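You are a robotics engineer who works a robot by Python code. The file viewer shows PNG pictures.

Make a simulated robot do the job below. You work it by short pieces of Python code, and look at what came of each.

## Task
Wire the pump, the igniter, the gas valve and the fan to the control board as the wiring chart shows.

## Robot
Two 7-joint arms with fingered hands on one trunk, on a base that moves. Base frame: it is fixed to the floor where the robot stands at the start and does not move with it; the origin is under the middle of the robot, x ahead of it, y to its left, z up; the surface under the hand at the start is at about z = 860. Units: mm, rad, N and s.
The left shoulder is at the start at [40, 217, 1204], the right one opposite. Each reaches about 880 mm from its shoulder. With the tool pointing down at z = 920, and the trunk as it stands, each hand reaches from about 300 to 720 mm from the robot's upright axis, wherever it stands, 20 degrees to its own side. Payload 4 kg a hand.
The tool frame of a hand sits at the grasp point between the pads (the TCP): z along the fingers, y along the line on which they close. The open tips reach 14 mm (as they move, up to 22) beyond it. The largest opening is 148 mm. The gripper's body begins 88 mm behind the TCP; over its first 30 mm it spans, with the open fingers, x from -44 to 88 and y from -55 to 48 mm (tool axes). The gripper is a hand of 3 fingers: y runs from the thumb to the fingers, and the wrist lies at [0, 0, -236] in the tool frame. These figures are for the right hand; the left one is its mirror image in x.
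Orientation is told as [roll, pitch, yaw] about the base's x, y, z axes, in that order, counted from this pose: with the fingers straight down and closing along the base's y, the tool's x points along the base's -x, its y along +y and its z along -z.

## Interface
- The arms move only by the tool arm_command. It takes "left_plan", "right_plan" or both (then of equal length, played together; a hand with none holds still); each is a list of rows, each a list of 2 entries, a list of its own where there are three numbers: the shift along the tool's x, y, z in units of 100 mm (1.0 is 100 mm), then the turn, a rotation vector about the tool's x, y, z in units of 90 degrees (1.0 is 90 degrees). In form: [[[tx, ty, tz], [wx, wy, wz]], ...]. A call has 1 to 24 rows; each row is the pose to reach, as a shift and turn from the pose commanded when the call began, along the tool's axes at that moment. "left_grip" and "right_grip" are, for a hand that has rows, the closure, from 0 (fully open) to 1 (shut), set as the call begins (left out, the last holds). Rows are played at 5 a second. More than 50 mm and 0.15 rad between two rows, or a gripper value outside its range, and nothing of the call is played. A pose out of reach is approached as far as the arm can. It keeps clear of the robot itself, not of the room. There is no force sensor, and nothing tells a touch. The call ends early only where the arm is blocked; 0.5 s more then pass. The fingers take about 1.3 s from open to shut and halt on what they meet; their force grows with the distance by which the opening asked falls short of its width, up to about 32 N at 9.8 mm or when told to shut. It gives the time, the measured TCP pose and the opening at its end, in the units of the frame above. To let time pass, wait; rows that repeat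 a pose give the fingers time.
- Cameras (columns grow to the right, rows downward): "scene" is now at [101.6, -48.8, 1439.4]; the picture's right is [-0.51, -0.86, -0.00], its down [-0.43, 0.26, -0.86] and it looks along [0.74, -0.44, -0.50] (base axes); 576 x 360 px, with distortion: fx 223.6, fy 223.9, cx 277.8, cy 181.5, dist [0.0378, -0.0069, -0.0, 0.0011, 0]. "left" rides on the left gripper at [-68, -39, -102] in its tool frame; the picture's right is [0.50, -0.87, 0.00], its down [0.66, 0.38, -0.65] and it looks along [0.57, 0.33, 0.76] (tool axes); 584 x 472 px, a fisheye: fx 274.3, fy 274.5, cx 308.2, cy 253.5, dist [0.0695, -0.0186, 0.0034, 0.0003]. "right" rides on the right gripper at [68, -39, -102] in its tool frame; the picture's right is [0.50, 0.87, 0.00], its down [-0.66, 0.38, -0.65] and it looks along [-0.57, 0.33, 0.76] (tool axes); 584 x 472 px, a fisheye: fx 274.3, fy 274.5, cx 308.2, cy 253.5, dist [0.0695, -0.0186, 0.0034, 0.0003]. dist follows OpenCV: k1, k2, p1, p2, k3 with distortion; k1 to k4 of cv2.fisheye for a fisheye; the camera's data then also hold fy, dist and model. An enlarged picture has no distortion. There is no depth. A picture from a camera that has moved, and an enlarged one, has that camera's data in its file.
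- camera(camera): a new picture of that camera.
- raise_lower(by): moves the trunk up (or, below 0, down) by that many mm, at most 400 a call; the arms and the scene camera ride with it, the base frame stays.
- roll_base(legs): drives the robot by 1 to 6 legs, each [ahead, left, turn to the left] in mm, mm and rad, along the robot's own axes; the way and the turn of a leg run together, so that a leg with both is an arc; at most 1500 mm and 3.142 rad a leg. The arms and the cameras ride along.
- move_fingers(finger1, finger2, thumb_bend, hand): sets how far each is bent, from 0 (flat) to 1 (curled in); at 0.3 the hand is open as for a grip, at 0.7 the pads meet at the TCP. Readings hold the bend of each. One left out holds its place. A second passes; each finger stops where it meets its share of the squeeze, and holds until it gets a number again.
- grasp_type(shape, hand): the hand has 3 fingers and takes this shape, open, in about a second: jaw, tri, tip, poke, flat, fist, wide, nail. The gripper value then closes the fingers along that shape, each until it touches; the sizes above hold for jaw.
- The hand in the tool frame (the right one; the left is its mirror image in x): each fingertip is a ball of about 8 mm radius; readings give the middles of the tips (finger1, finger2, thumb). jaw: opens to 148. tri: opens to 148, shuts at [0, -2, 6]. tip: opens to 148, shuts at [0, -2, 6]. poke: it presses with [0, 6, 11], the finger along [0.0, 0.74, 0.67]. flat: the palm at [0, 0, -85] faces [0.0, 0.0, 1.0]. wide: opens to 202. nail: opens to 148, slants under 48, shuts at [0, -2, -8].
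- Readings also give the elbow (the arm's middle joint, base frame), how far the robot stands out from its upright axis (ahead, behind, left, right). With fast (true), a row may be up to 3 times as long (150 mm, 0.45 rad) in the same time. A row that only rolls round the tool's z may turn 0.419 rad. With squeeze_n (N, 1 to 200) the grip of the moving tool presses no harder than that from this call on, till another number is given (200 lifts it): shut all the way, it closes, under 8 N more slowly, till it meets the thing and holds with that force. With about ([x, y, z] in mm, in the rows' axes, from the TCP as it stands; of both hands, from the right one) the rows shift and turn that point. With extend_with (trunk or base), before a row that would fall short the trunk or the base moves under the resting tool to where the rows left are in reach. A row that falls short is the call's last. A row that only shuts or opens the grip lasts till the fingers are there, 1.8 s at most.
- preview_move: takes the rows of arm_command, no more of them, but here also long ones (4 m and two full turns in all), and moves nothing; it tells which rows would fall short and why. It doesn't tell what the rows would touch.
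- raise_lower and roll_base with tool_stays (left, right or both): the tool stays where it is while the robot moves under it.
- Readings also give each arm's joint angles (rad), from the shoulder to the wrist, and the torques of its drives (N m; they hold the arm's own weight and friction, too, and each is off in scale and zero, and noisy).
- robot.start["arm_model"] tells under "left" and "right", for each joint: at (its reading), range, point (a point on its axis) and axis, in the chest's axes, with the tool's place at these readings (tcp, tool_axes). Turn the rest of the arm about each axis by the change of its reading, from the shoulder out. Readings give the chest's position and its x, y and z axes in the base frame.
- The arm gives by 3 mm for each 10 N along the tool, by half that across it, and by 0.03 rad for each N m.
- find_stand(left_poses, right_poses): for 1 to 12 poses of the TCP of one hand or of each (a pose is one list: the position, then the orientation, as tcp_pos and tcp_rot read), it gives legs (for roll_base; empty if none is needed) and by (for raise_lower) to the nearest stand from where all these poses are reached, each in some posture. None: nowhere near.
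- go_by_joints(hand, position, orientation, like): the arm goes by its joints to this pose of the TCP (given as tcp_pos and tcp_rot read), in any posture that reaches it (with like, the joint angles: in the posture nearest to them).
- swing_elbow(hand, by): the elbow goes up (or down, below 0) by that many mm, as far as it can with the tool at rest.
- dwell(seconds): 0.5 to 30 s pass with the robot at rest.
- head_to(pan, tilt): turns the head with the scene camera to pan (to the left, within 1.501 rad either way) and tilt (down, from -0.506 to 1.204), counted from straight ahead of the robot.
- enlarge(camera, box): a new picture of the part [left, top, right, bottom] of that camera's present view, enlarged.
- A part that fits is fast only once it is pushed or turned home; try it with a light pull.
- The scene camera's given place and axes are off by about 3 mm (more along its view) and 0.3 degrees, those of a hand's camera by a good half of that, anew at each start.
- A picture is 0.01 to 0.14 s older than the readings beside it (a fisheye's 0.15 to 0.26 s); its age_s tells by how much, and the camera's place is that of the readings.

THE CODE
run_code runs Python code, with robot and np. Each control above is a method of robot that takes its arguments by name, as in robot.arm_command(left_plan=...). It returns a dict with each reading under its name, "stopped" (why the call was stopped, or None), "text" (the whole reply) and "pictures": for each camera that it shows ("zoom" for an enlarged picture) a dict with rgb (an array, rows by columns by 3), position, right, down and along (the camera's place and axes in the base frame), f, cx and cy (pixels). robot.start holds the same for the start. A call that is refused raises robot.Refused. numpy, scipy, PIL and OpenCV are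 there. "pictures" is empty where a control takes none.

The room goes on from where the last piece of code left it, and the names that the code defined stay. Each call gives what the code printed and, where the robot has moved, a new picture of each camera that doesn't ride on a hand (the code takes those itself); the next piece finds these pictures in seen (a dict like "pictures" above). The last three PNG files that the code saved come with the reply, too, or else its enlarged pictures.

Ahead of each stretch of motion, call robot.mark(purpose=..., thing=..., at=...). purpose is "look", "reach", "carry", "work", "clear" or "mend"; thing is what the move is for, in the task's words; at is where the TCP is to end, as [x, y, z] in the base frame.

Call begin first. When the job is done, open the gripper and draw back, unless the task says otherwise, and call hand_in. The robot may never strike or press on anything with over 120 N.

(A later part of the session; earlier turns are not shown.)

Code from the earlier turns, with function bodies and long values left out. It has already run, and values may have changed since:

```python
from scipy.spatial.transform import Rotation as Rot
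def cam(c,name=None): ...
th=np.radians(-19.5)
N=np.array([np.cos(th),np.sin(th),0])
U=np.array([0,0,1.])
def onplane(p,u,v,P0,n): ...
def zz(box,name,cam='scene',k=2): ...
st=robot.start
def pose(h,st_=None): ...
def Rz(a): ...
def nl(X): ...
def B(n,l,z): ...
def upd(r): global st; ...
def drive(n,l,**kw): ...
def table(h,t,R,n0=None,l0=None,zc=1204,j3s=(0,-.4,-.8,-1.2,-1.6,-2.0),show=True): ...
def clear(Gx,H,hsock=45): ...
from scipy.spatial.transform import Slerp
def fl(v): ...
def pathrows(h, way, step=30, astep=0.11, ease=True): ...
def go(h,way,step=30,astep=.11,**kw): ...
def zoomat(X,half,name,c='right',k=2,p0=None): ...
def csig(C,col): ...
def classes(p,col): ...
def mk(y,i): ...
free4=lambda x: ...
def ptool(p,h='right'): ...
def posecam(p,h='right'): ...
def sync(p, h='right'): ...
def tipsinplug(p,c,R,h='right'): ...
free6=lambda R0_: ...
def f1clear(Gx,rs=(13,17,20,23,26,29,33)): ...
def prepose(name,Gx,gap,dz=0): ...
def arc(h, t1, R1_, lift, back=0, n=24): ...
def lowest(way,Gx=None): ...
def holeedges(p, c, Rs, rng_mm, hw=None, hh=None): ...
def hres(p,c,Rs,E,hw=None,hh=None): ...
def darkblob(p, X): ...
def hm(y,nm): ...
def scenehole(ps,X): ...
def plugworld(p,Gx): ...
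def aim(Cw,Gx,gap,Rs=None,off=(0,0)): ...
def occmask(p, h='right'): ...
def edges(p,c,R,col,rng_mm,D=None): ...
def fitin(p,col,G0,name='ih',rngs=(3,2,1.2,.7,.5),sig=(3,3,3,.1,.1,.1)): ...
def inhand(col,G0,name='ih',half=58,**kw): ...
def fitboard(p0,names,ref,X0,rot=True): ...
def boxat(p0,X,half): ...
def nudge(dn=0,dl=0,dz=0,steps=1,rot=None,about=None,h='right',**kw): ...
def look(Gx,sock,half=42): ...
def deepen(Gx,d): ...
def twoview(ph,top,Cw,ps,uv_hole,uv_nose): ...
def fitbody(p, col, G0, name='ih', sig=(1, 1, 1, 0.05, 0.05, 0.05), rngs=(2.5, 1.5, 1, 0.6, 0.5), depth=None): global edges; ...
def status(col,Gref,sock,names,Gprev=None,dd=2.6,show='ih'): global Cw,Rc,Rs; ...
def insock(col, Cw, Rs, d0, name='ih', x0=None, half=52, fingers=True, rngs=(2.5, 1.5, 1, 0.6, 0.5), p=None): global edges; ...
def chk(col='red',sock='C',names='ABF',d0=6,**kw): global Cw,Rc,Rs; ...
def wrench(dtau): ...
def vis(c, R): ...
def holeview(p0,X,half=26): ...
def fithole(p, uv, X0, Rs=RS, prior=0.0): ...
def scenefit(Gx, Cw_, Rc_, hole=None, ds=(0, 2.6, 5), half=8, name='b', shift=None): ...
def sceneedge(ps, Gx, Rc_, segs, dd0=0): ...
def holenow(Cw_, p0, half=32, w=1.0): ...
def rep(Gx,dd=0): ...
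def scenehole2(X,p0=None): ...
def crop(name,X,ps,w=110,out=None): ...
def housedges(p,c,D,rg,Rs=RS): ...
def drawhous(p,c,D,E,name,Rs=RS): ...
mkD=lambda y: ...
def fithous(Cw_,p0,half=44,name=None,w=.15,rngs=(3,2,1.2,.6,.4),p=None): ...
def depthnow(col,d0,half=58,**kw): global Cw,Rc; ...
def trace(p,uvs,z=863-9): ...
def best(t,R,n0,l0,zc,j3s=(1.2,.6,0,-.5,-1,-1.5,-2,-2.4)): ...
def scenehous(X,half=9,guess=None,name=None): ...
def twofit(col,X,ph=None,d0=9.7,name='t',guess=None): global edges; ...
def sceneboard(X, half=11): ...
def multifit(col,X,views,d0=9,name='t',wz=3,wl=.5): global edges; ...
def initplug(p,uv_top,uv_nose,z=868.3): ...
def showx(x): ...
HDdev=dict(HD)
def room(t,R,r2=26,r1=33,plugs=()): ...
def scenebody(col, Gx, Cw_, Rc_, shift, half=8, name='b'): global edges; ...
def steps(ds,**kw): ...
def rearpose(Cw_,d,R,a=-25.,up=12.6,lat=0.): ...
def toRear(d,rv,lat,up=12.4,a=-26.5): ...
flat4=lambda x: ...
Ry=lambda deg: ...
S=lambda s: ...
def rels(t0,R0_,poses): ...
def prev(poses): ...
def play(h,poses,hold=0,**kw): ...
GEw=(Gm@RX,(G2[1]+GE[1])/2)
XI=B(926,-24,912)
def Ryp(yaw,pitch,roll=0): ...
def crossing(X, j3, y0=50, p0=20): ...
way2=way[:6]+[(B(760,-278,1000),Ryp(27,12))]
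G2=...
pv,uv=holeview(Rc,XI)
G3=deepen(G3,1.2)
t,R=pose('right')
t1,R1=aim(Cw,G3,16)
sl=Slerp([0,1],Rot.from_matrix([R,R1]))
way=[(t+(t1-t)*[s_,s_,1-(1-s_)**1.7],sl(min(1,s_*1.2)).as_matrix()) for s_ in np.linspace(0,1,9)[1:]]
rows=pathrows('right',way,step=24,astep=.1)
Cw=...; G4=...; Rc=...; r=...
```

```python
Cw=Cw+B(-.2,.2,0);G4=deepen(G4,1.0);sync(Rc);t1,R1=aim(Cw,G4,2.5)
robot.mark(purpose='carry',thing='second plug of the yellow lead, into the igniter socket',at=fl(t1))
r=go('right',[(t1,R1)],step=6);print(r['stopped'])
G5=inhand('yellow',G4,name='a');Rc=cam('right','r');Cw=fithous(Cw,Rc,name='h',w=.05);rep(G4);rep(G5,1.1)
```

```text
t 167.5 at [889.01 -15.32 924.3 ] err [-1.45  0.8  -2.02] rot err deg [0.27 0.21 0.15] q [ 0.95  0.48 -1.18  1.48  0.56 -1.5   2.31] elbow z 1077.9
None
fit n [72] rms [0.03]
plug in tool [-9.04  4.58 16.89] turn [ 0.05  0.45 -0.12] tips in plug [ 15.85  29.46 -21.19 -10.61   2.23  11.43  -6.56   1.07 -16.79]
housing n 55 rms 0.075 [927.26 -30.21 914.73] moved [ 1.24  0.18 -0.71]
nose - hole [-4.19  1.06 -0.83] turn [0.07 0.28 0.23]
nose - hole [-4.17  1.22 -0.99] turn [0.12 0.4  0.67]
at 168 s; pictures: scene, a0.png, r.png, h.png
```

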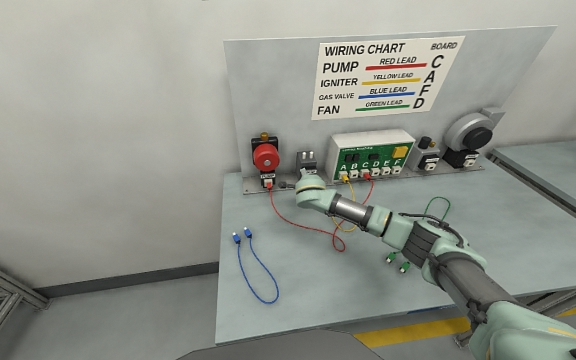

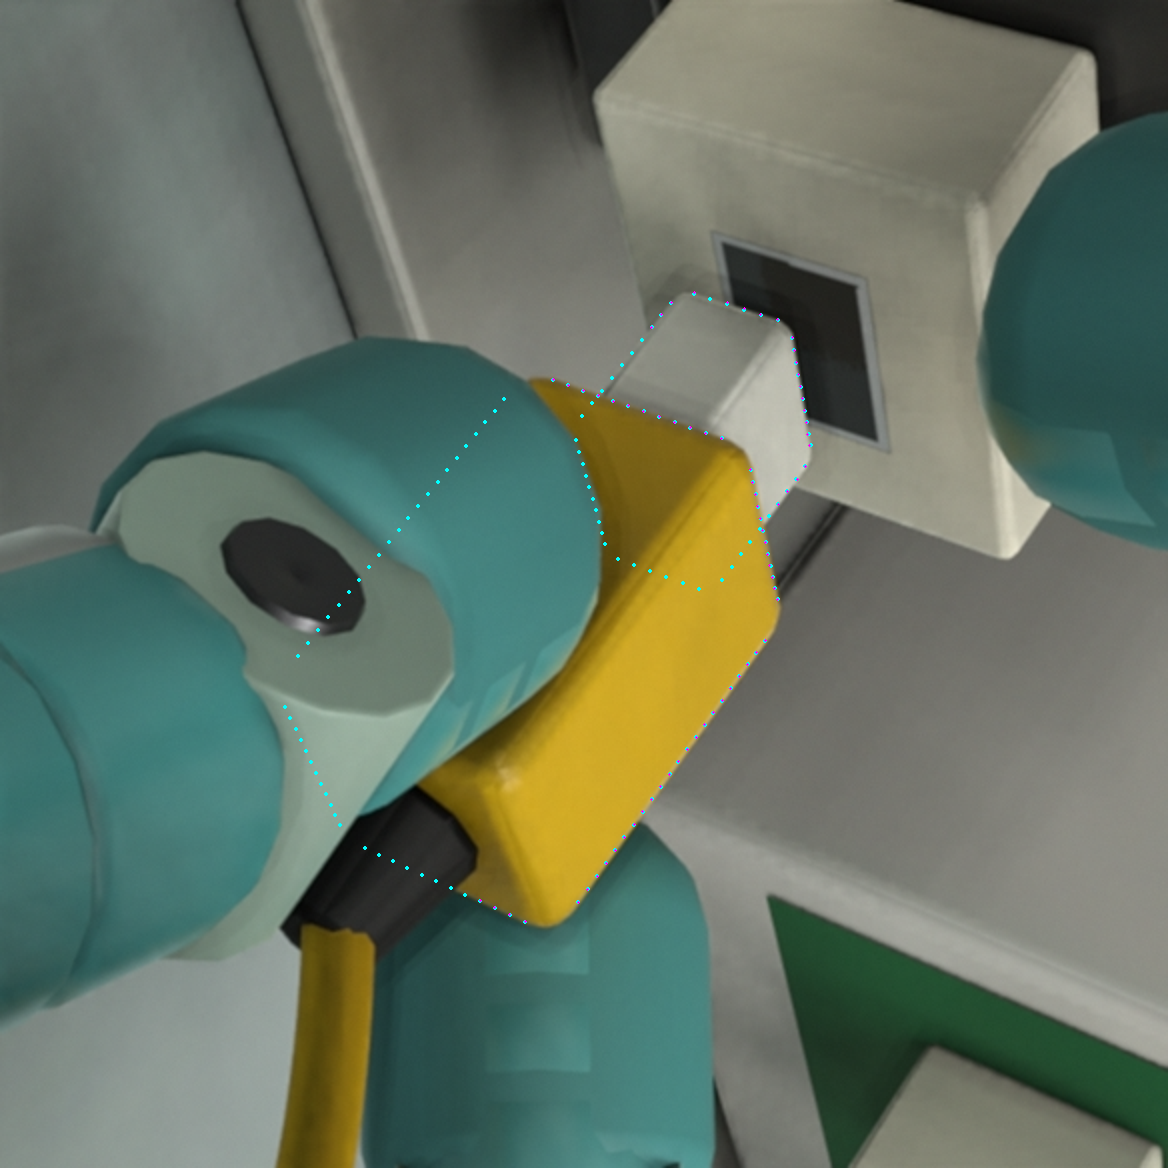

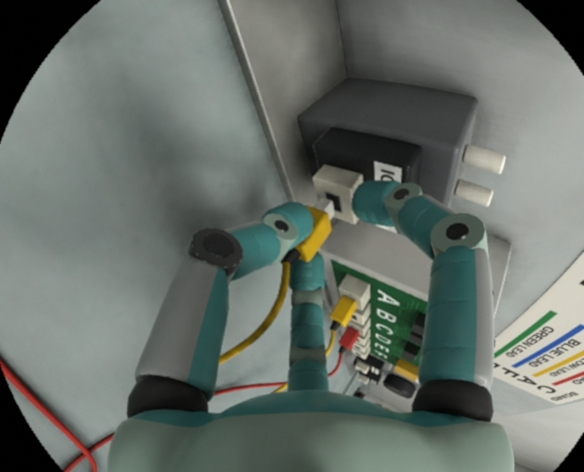

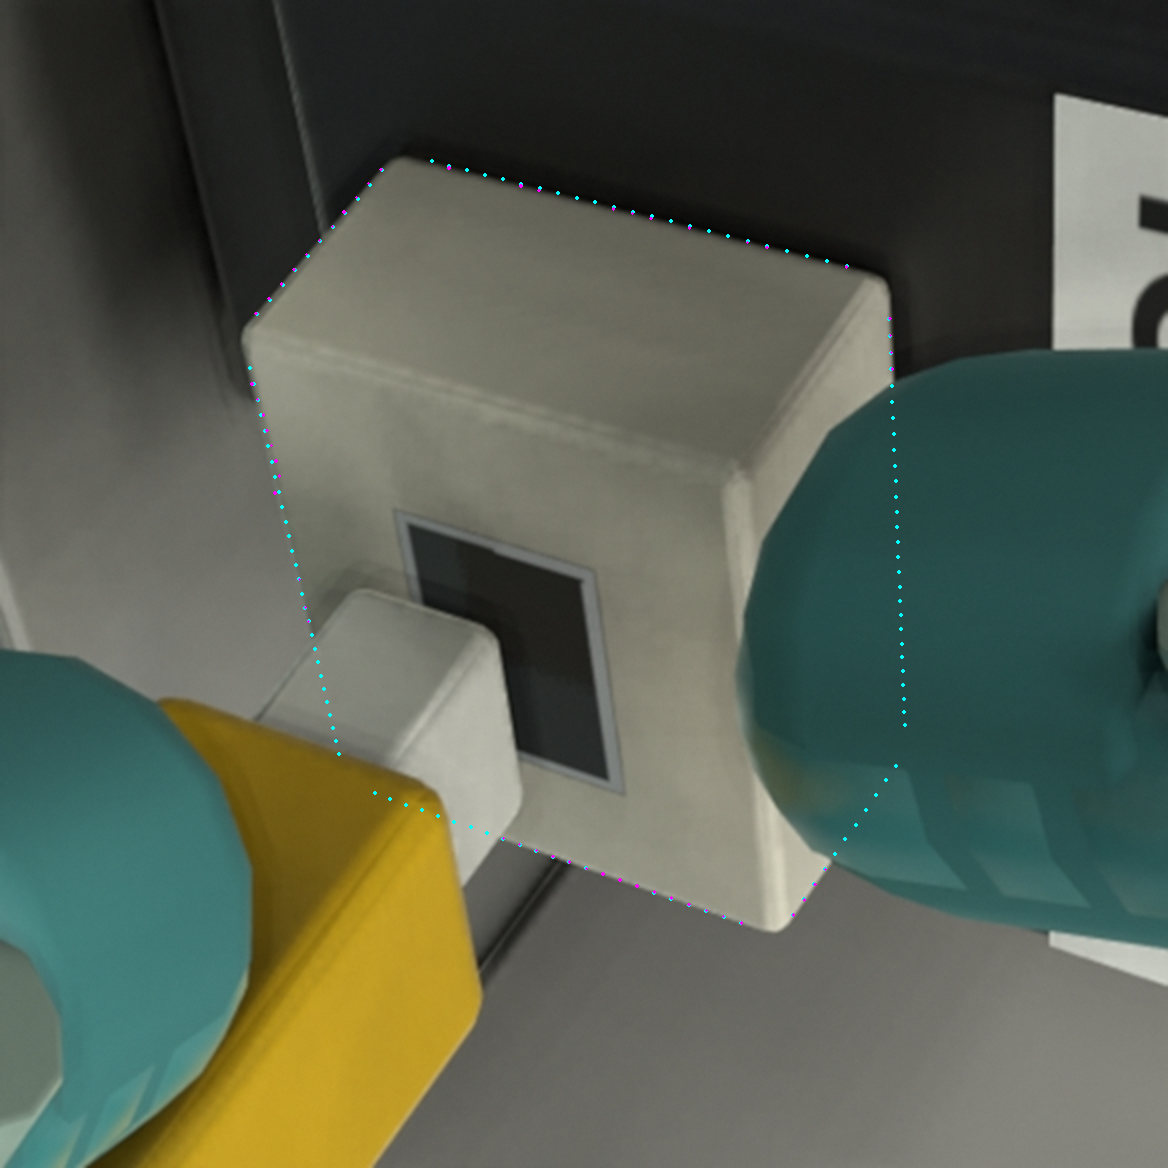

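```python
r=steps([(1.2,-1.7,1.35),(2.5,-1.3,1.05)])
Rc=cam('right','r');Cw=fithous(Cw,Rc,name='h',w=.05);e=rep(G5,1.1)
```

```text
t 168.3 at [892.12 -16.02 925.4 ] err [0.61 0.6  0.05] rot err deg [-0.09 -0.06 -0.05] q [ 0.96  0.48 -1.18  1.47  0.56 -1.49  2.31] elbow z 1080.6
housing n 63 rms 0.083 [926.56 -29.23 914.87] moved [-0.7   0.98  0.14]
nose - hole [-1.11 -0.73  0.37] turn [0.2  0.3  0.61]
at 168 s; pictures: scene, r.png, h.png
```

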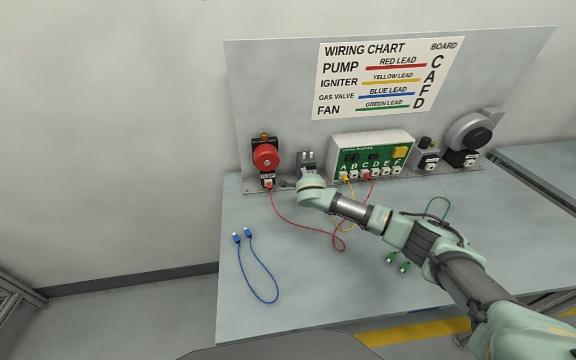

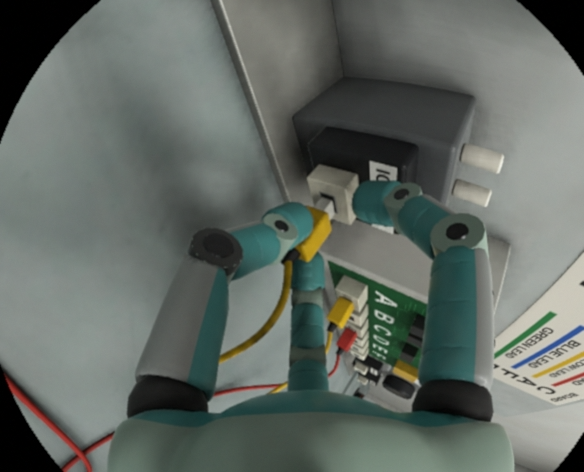

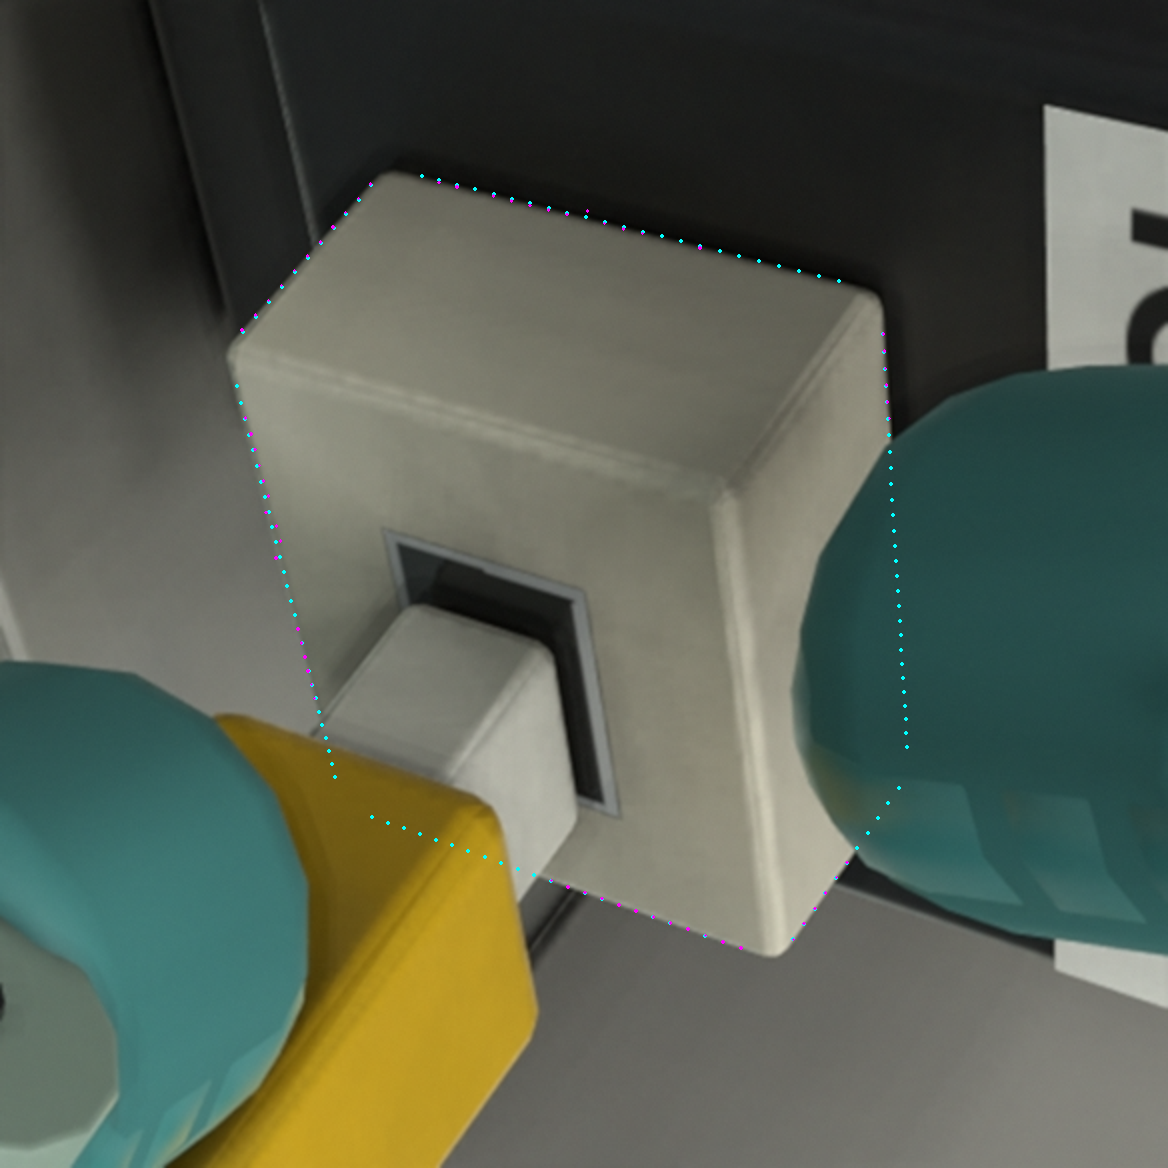

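```python
tq0=np.array(st['right_joint torques'])
robot.mark(purpose='work',thing='yellow plug into the igniter socket',at=fl(pose('right')[0]+N*12))
r=steps([(.7,.7,-.4),(2.5,.7,-.4),(5,.7,-.4),(7.5,.7,-.4)]);print(st['right_fingertips'],'force',wrench(np.array(st['right_joint torques'])-tq0))
x,Gi=depthnow('yellow',2)
```

```text
t 169.6 at [898.68 -15.08 925.5 ] err [-0.94  0.24  0.5 ] rot err deg [0. 0. 0.] q [ 0.97  0.47 -1.18  1.43  0.55 -1.47  2.29] elbow z 1081.2
[[27.5, 16.3, 7.1], [-20.6, 9.2, 10.3], [0.9, -6.3, 7.5]] force [ 0.45 -0.42  0.09]
housing n 59 rms 0.083 [925.11 -30.37 913.69] moved [-1.44 -1.14 -1.18]
fit n [41] rms [0.03]
depth 1.3 off [-0.06  0.22] turn [-0.22 -0.64 -4.31] tips (a,up,right) [ 19.6   30.29 -22.39  -3.88   3.06  10.5   -1.54   3.24 -16.05]
at 170 s; pictures: scene, h.png, araw.png, a0.png
```

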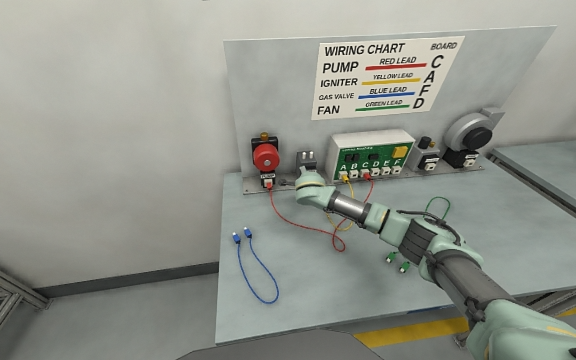

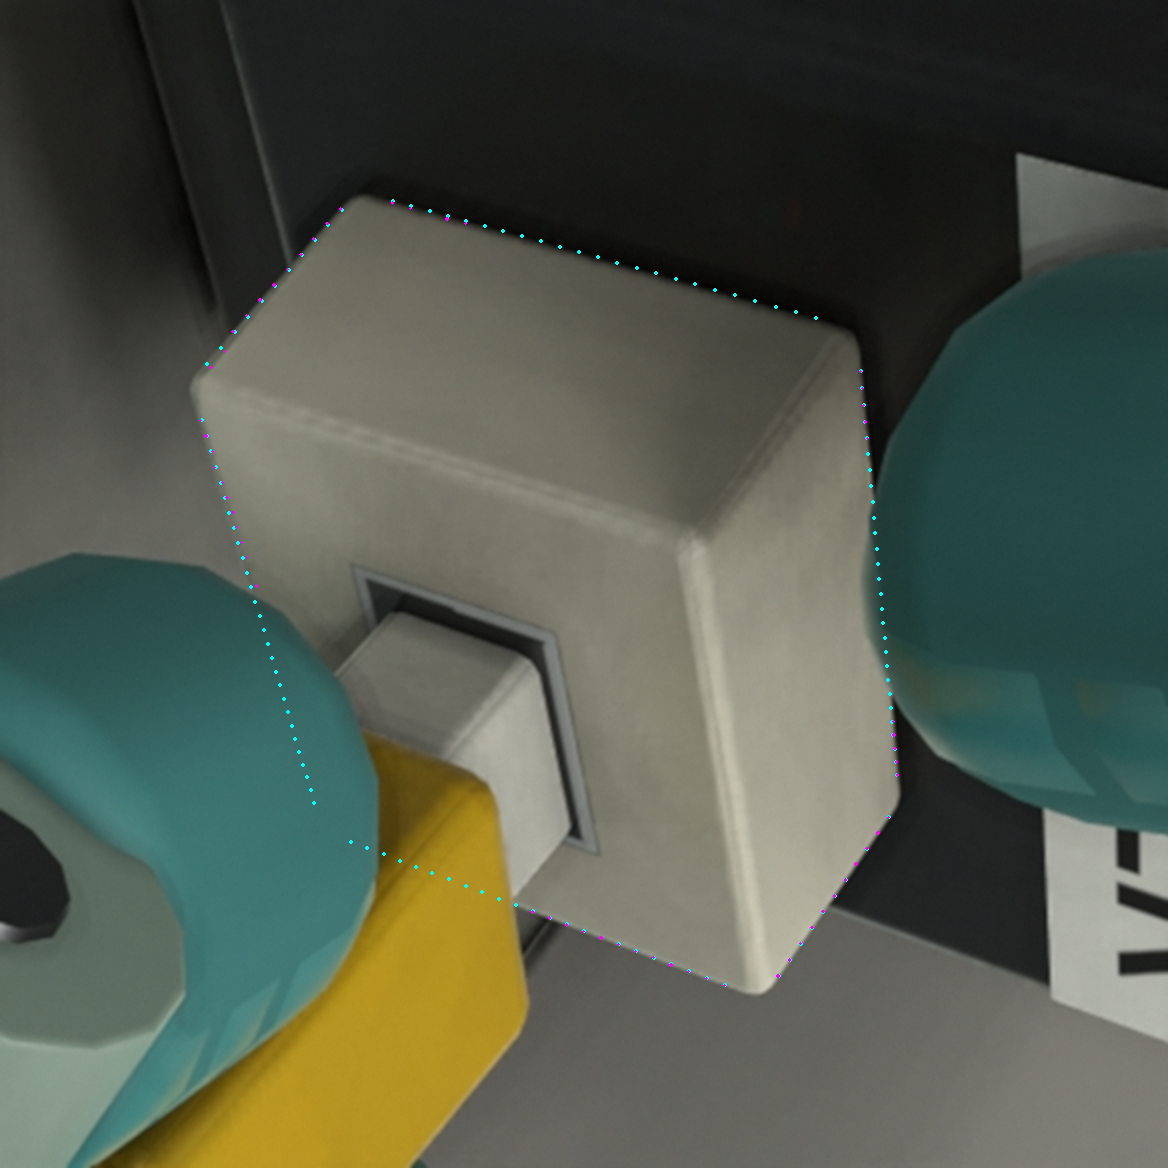

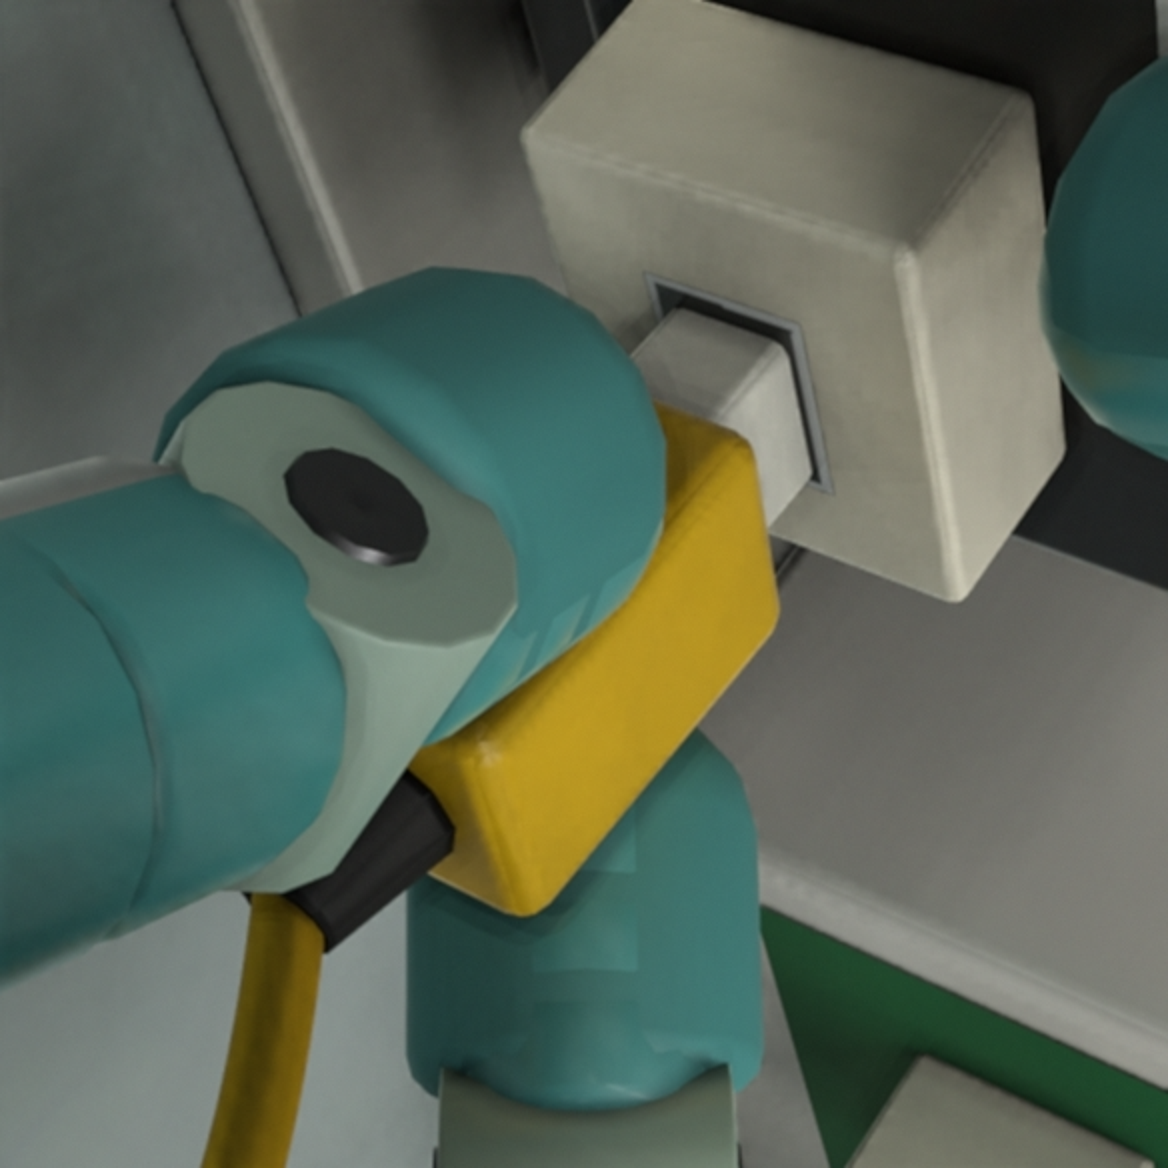

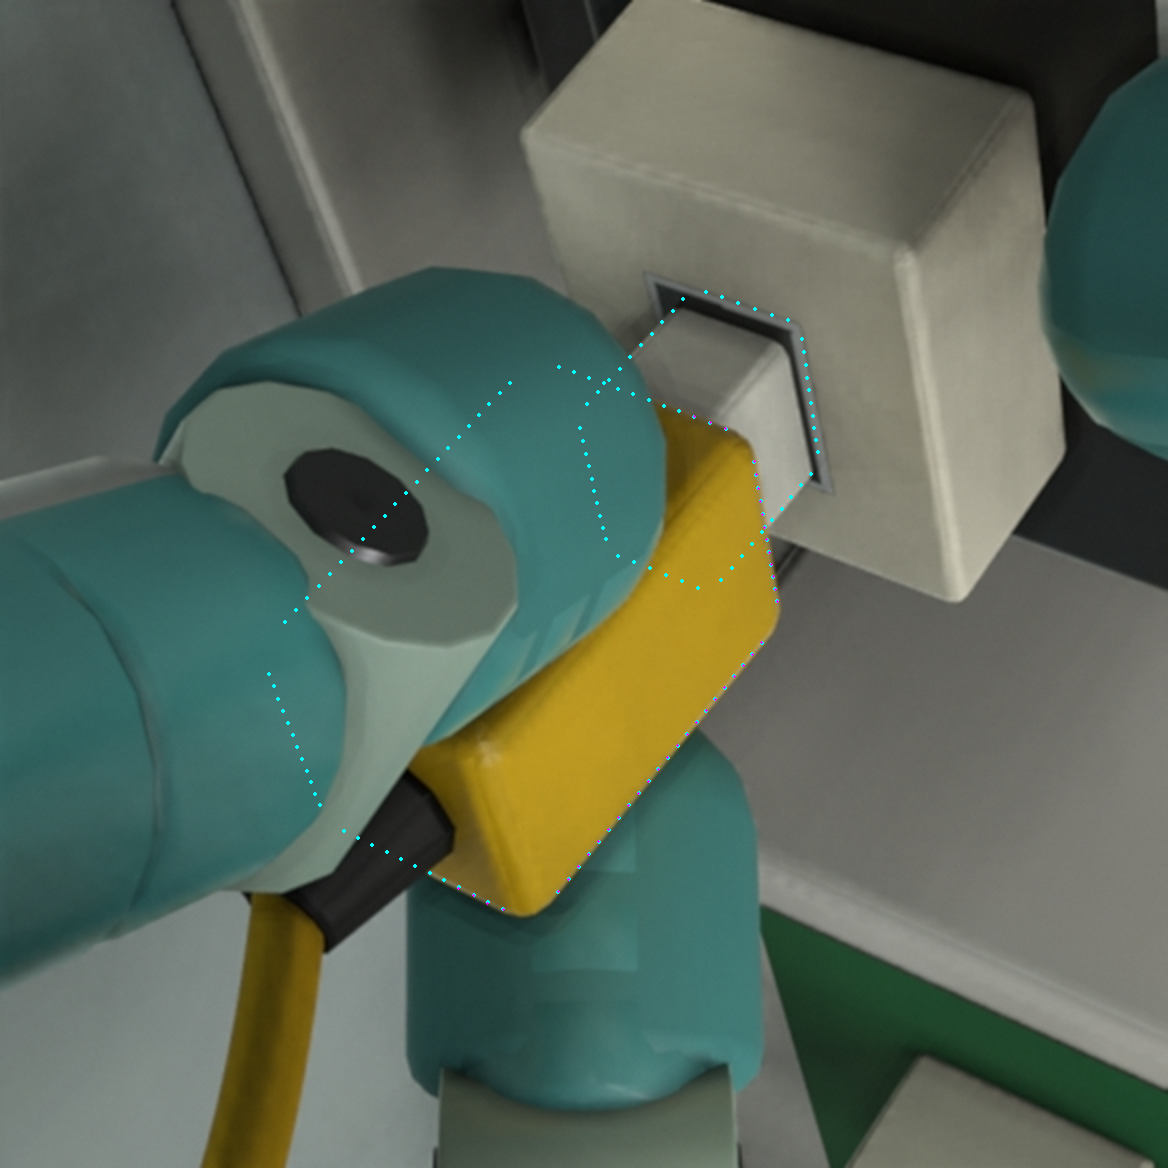

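```python
import inspect
x,Gi=depthnow('yellow',1.5)
Rc=cam('right')
t,R=pose('right');print(nl(t),[nl(R[:,i]) for i in range(3)])
```

```text
housing n 59 rms 0.087 [925.04 -30.27 913.63] moved [-0.07  0.1  -0.06]
fit n [41] rms [0.03]
depth 1.3 off [-0.05  0.38] turn [-0.25 -0.68 -4.24] tips (a,up,right) [ 19.71  30.2  -22.27  -3.82   2.97  10.58  -1.45   3.16 -15.97]
[898.68 -15.08 925.5 ] [array([0.54, 0.73, 0.43]), array([ 0.32, -0.65,  0.69]), array([ 0.78, -0.23, -0.58])]
at 170 s; pictures: araw.png, a0.png, right.png
```

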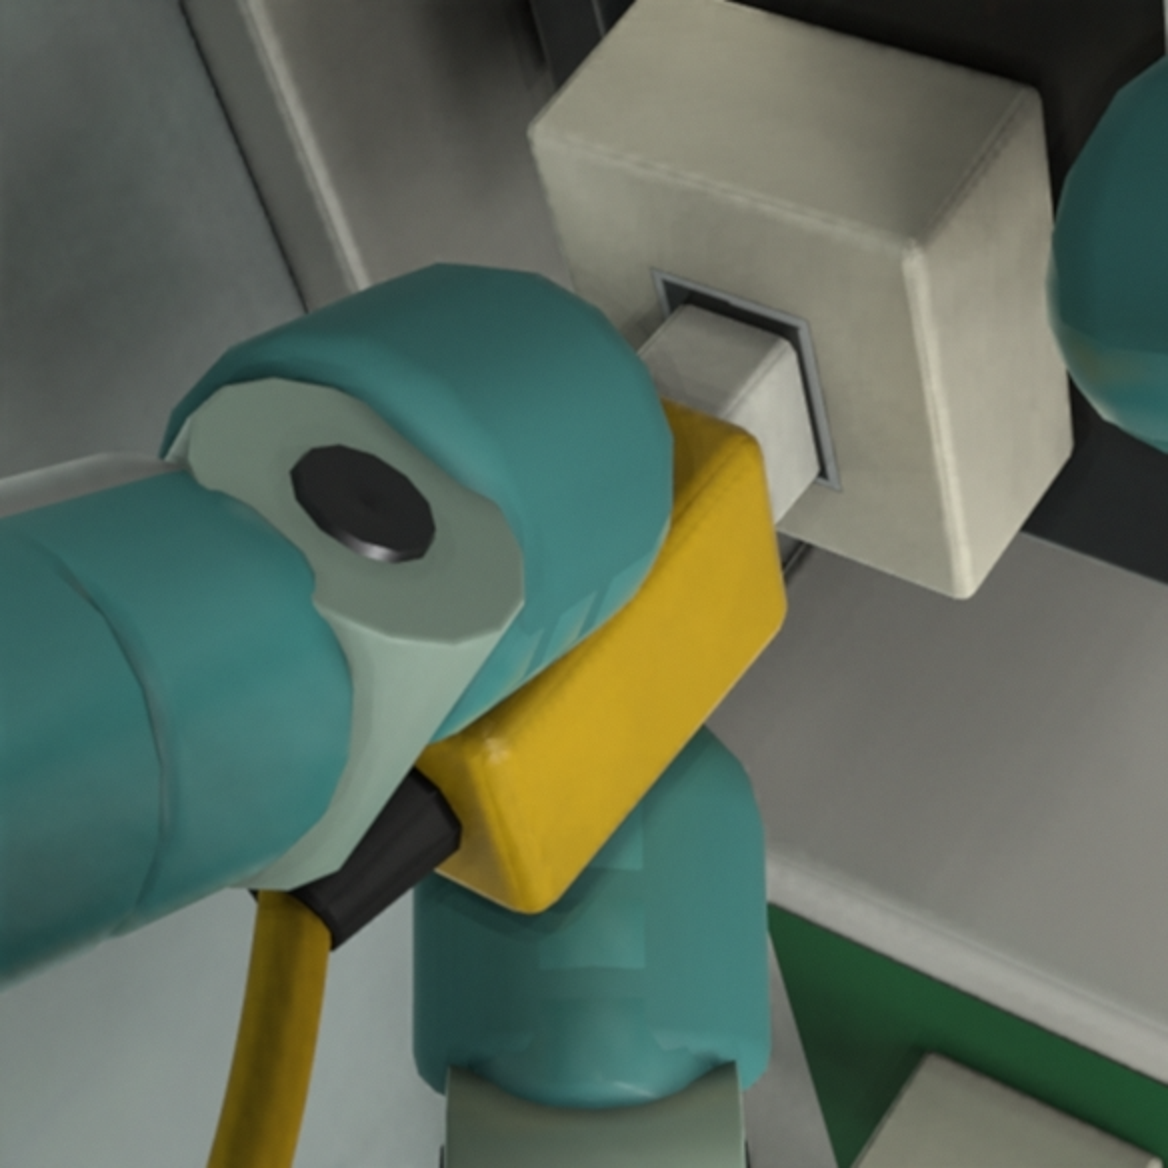

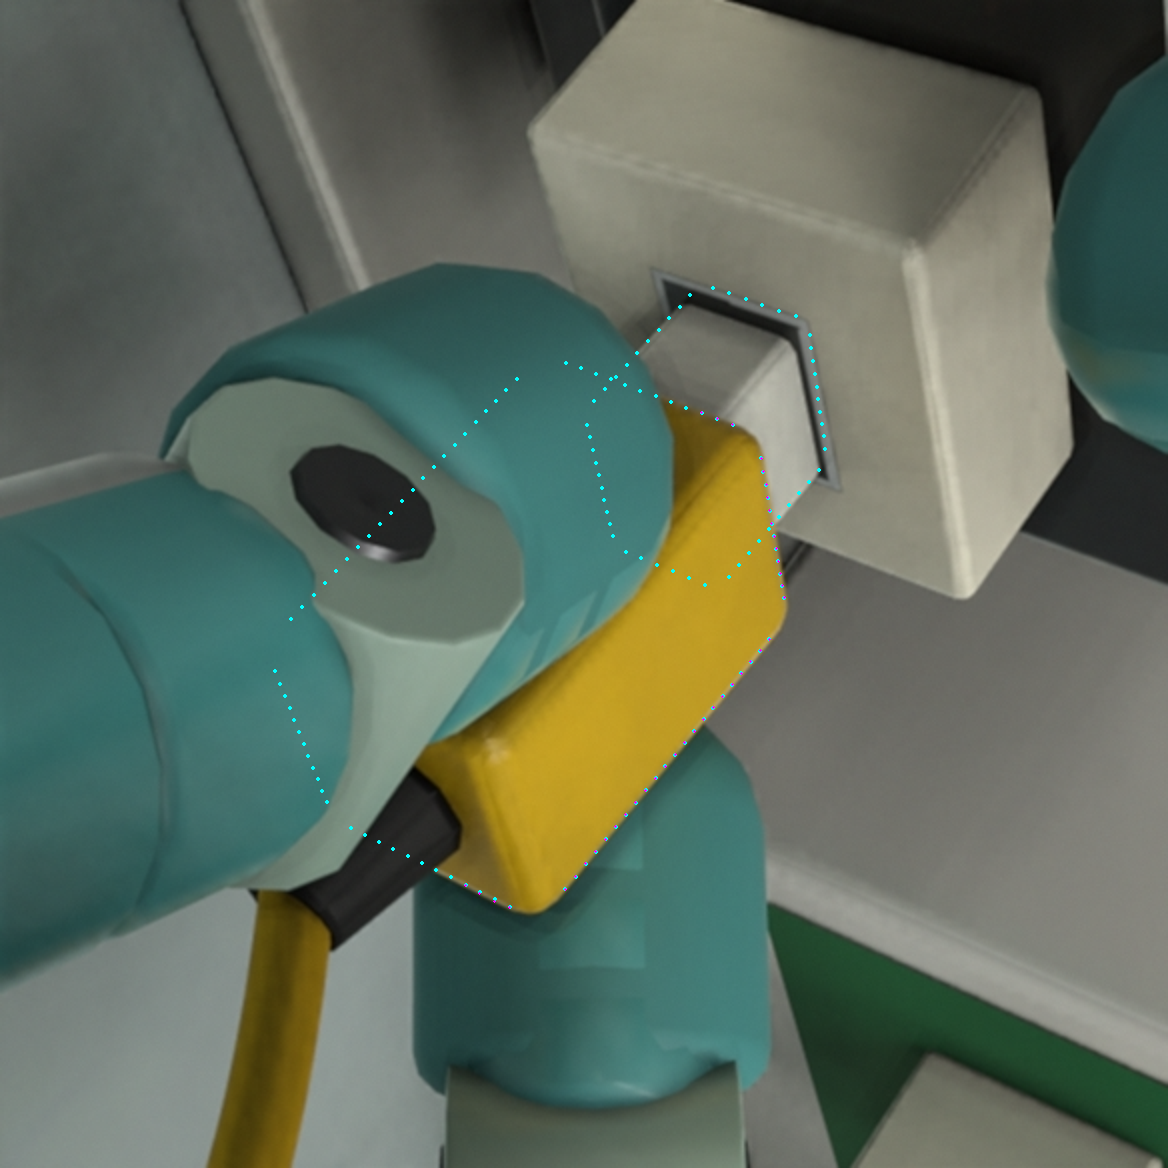

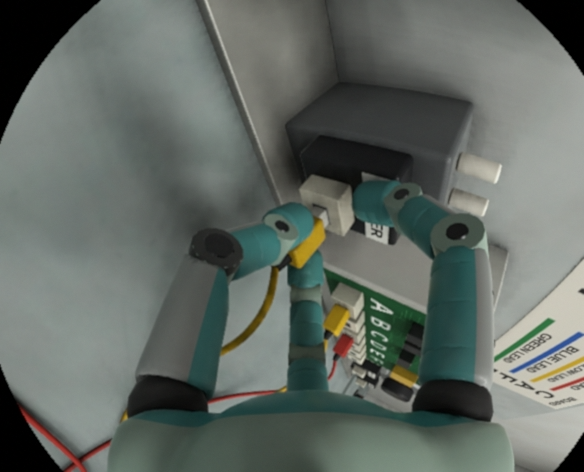

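```python
robot.mark(purpose='work',thing='yellow plug into the igniter socket',at=fl(pose('right')[0]+B(6,-1.5,0)))
upd(robot.move_fingers(finger1=0.61,finger2=0.82,hand='right'))
print(st['right_bend'],st['right_fingertips'])
steps([(1.5,-.7,0),(3,-1.2,0),(4.5,-1.5,0),(6,-1.5,0)])
print('F',wrench(np.array(st['right_joint torques'])-tq0))
x,Gi=depthnow('yellow',3)
```

```text
[0.61, 0.62, 0.7] [[22.2, 11.4, 5.7], [-17.6, 9.1, 10.8], [-0.5, -7.0, 7.1]]
t 171.9 at [902.83 -15.41 924.8 ] err [-1.92  1.35 -0.7 ] rot err deg [ 0.02  0.15 -0.01] q [ 0.98  0.46 -1.18  1.41  0.55 -1.45  2.27] elbow z 1077.8
F [ 6.73 -0.21 -0.8 ]
housing n 45 rms 0.108 [926.05 -29.94 913.72] moved [1.01 0.34 0.09]
fit n [42] rms [0.05]
depth 3.0 off [0.13 0.09] turn [-2.26 -0.25 -5.  ] tips (a,up,right) [ 14.89  26.87 -19.72  -2.35   3.54   9.5   -1.91   4.05 -15.56]
at 172 s; pictures: scene, h.png, araw.png, a0.png
```

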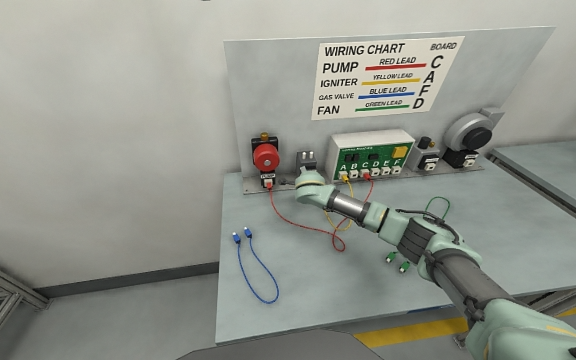

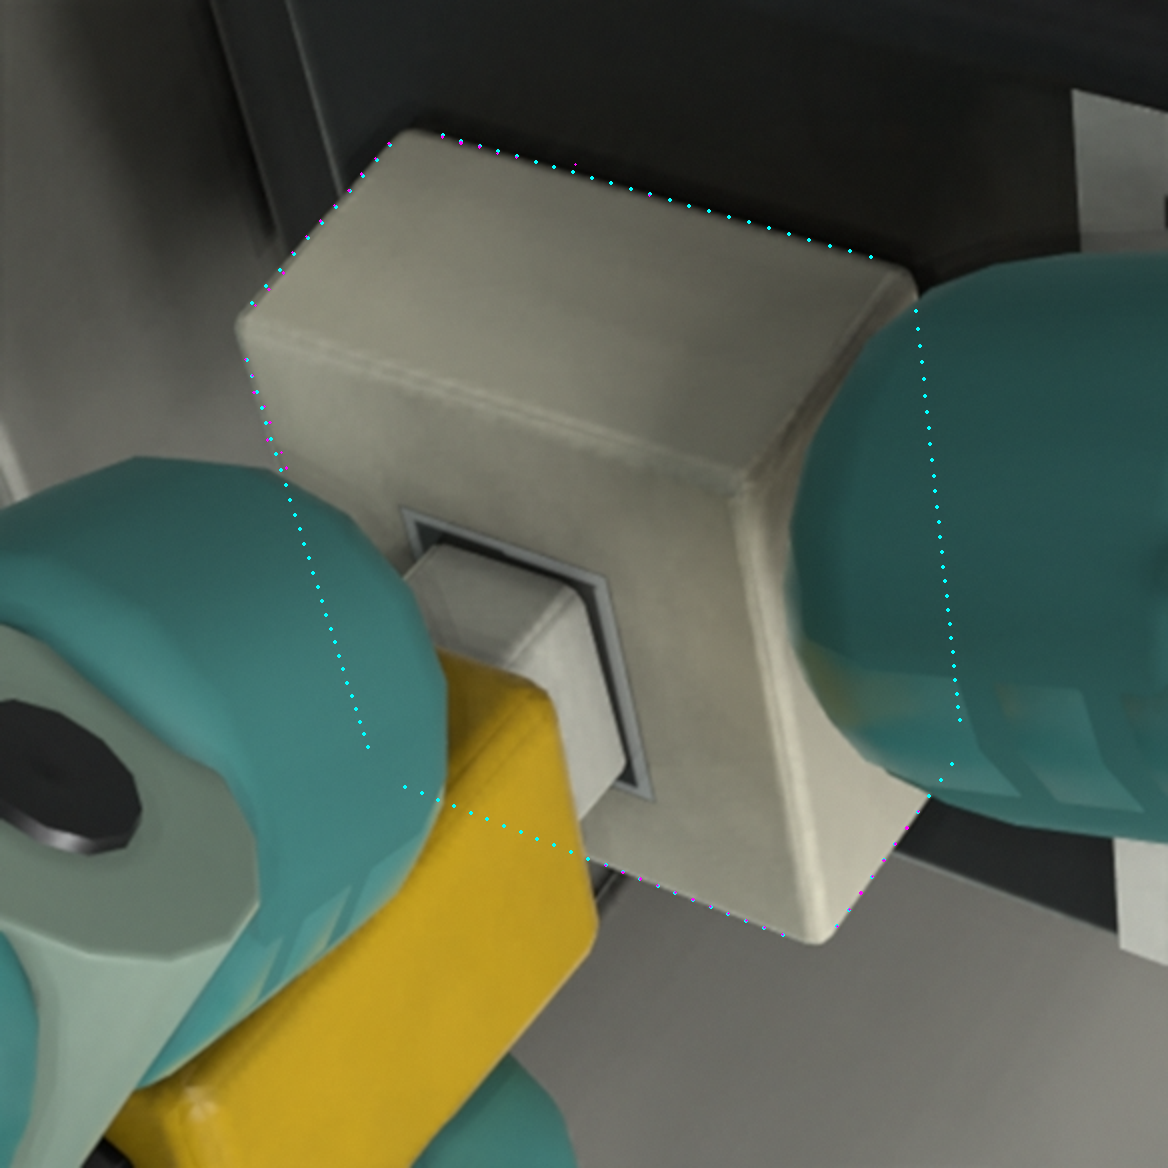

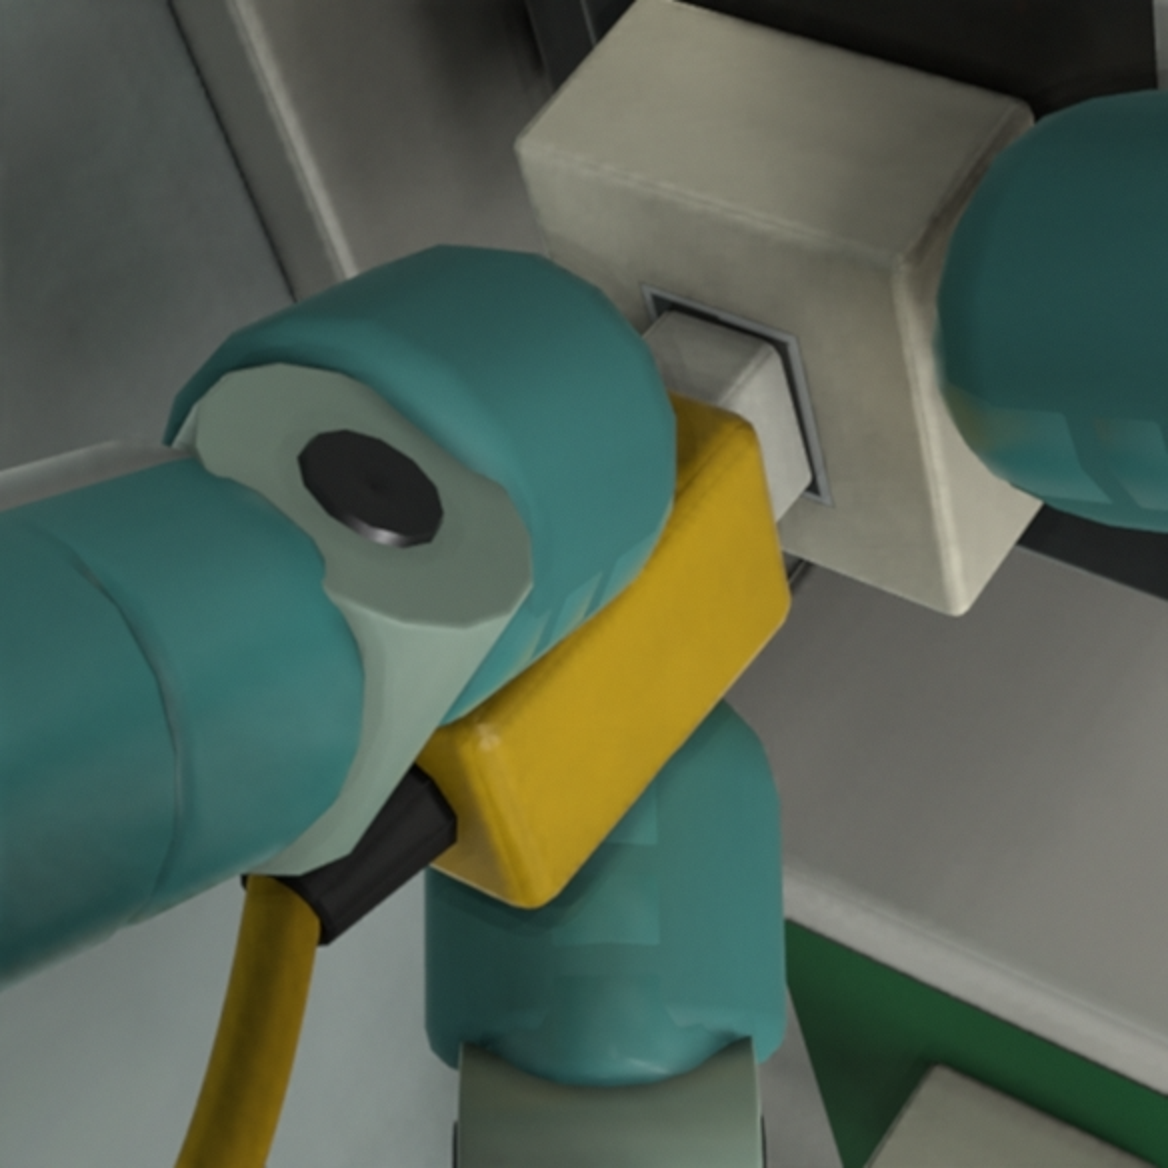

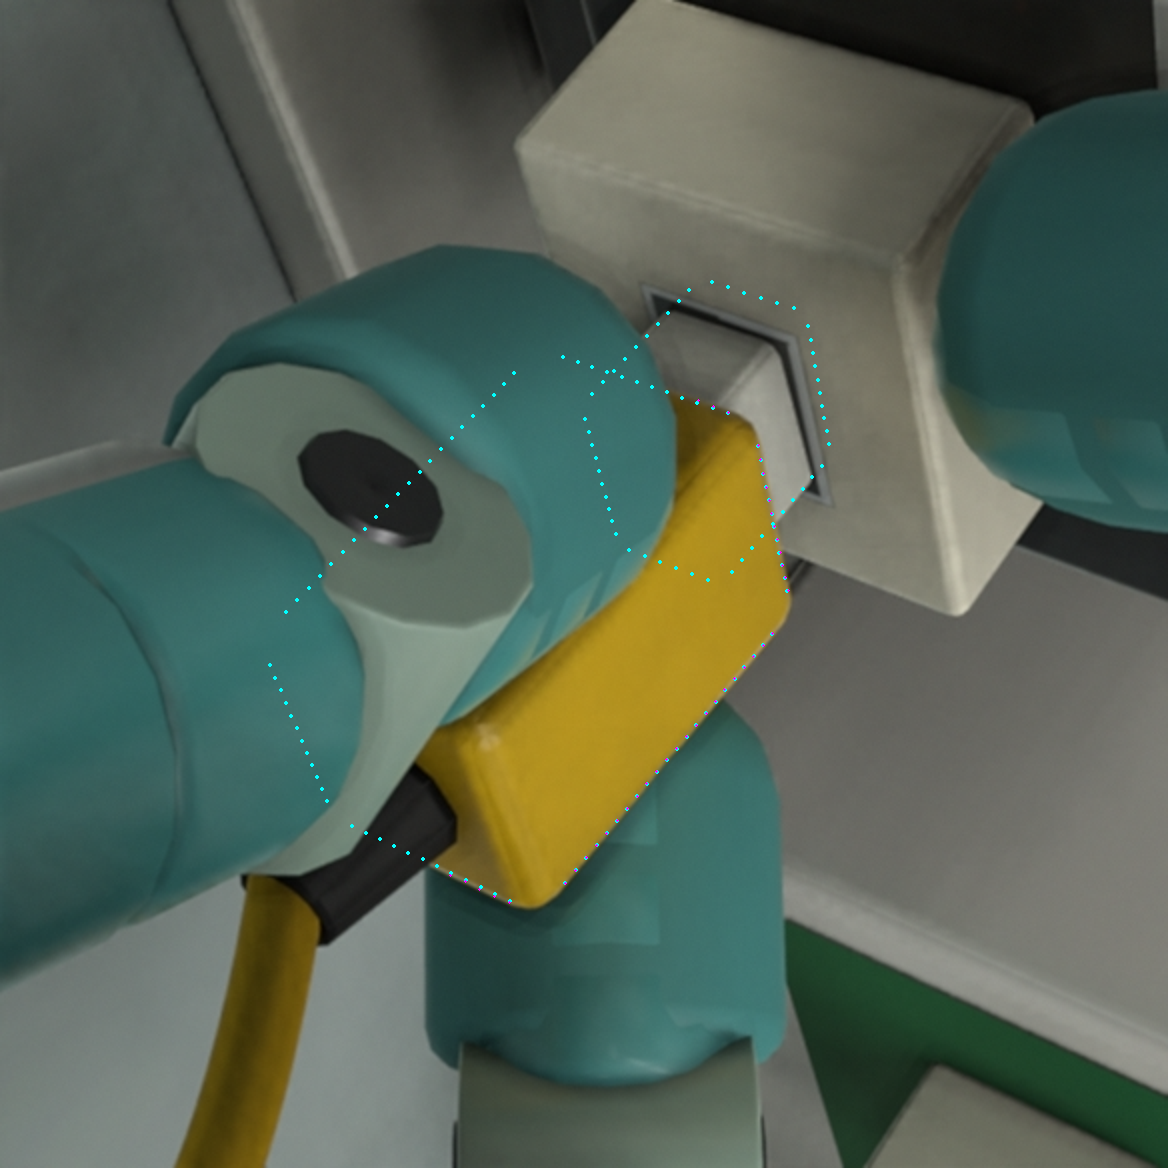

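```python
steps([(3,-1.8,0),(5,-2.4,0),(6,-2.6,0)])
print('F',wrench(np.array(st['right_joint torques'])-tq0),st['right_bend'])
x,Gi=depthnow('yellow',4)
```

```text
t 172.8 at [907.92 -17.22 925.3 ] err [-0.91  0.8   0.5 ] rot err deg [ 0.15 -0.04  0.05] q [ 0.99  0.46 -1.18  1.38  0.55 -1.42  2.25] elbow z 1080.7
F [ 8.13 -1.79 -0.66] [0.61, 0.62, 0.7]
housing n 41 rms 0.066 [925.72 -31.13 914.23] moved [-0.33 -1.19  0.51]
fit n [40] rms [0.08]
depth 4.9 off [0.13 0.06] turn [-1.02 -1.42 -1.78] tips (a,up,right) [ 21.12  25.96 -19.5    1.2    3.09   8.04   3.63   2.52 -15.42]
at 173 s; pictures: scene, h.png, araw.png, a0.png
```

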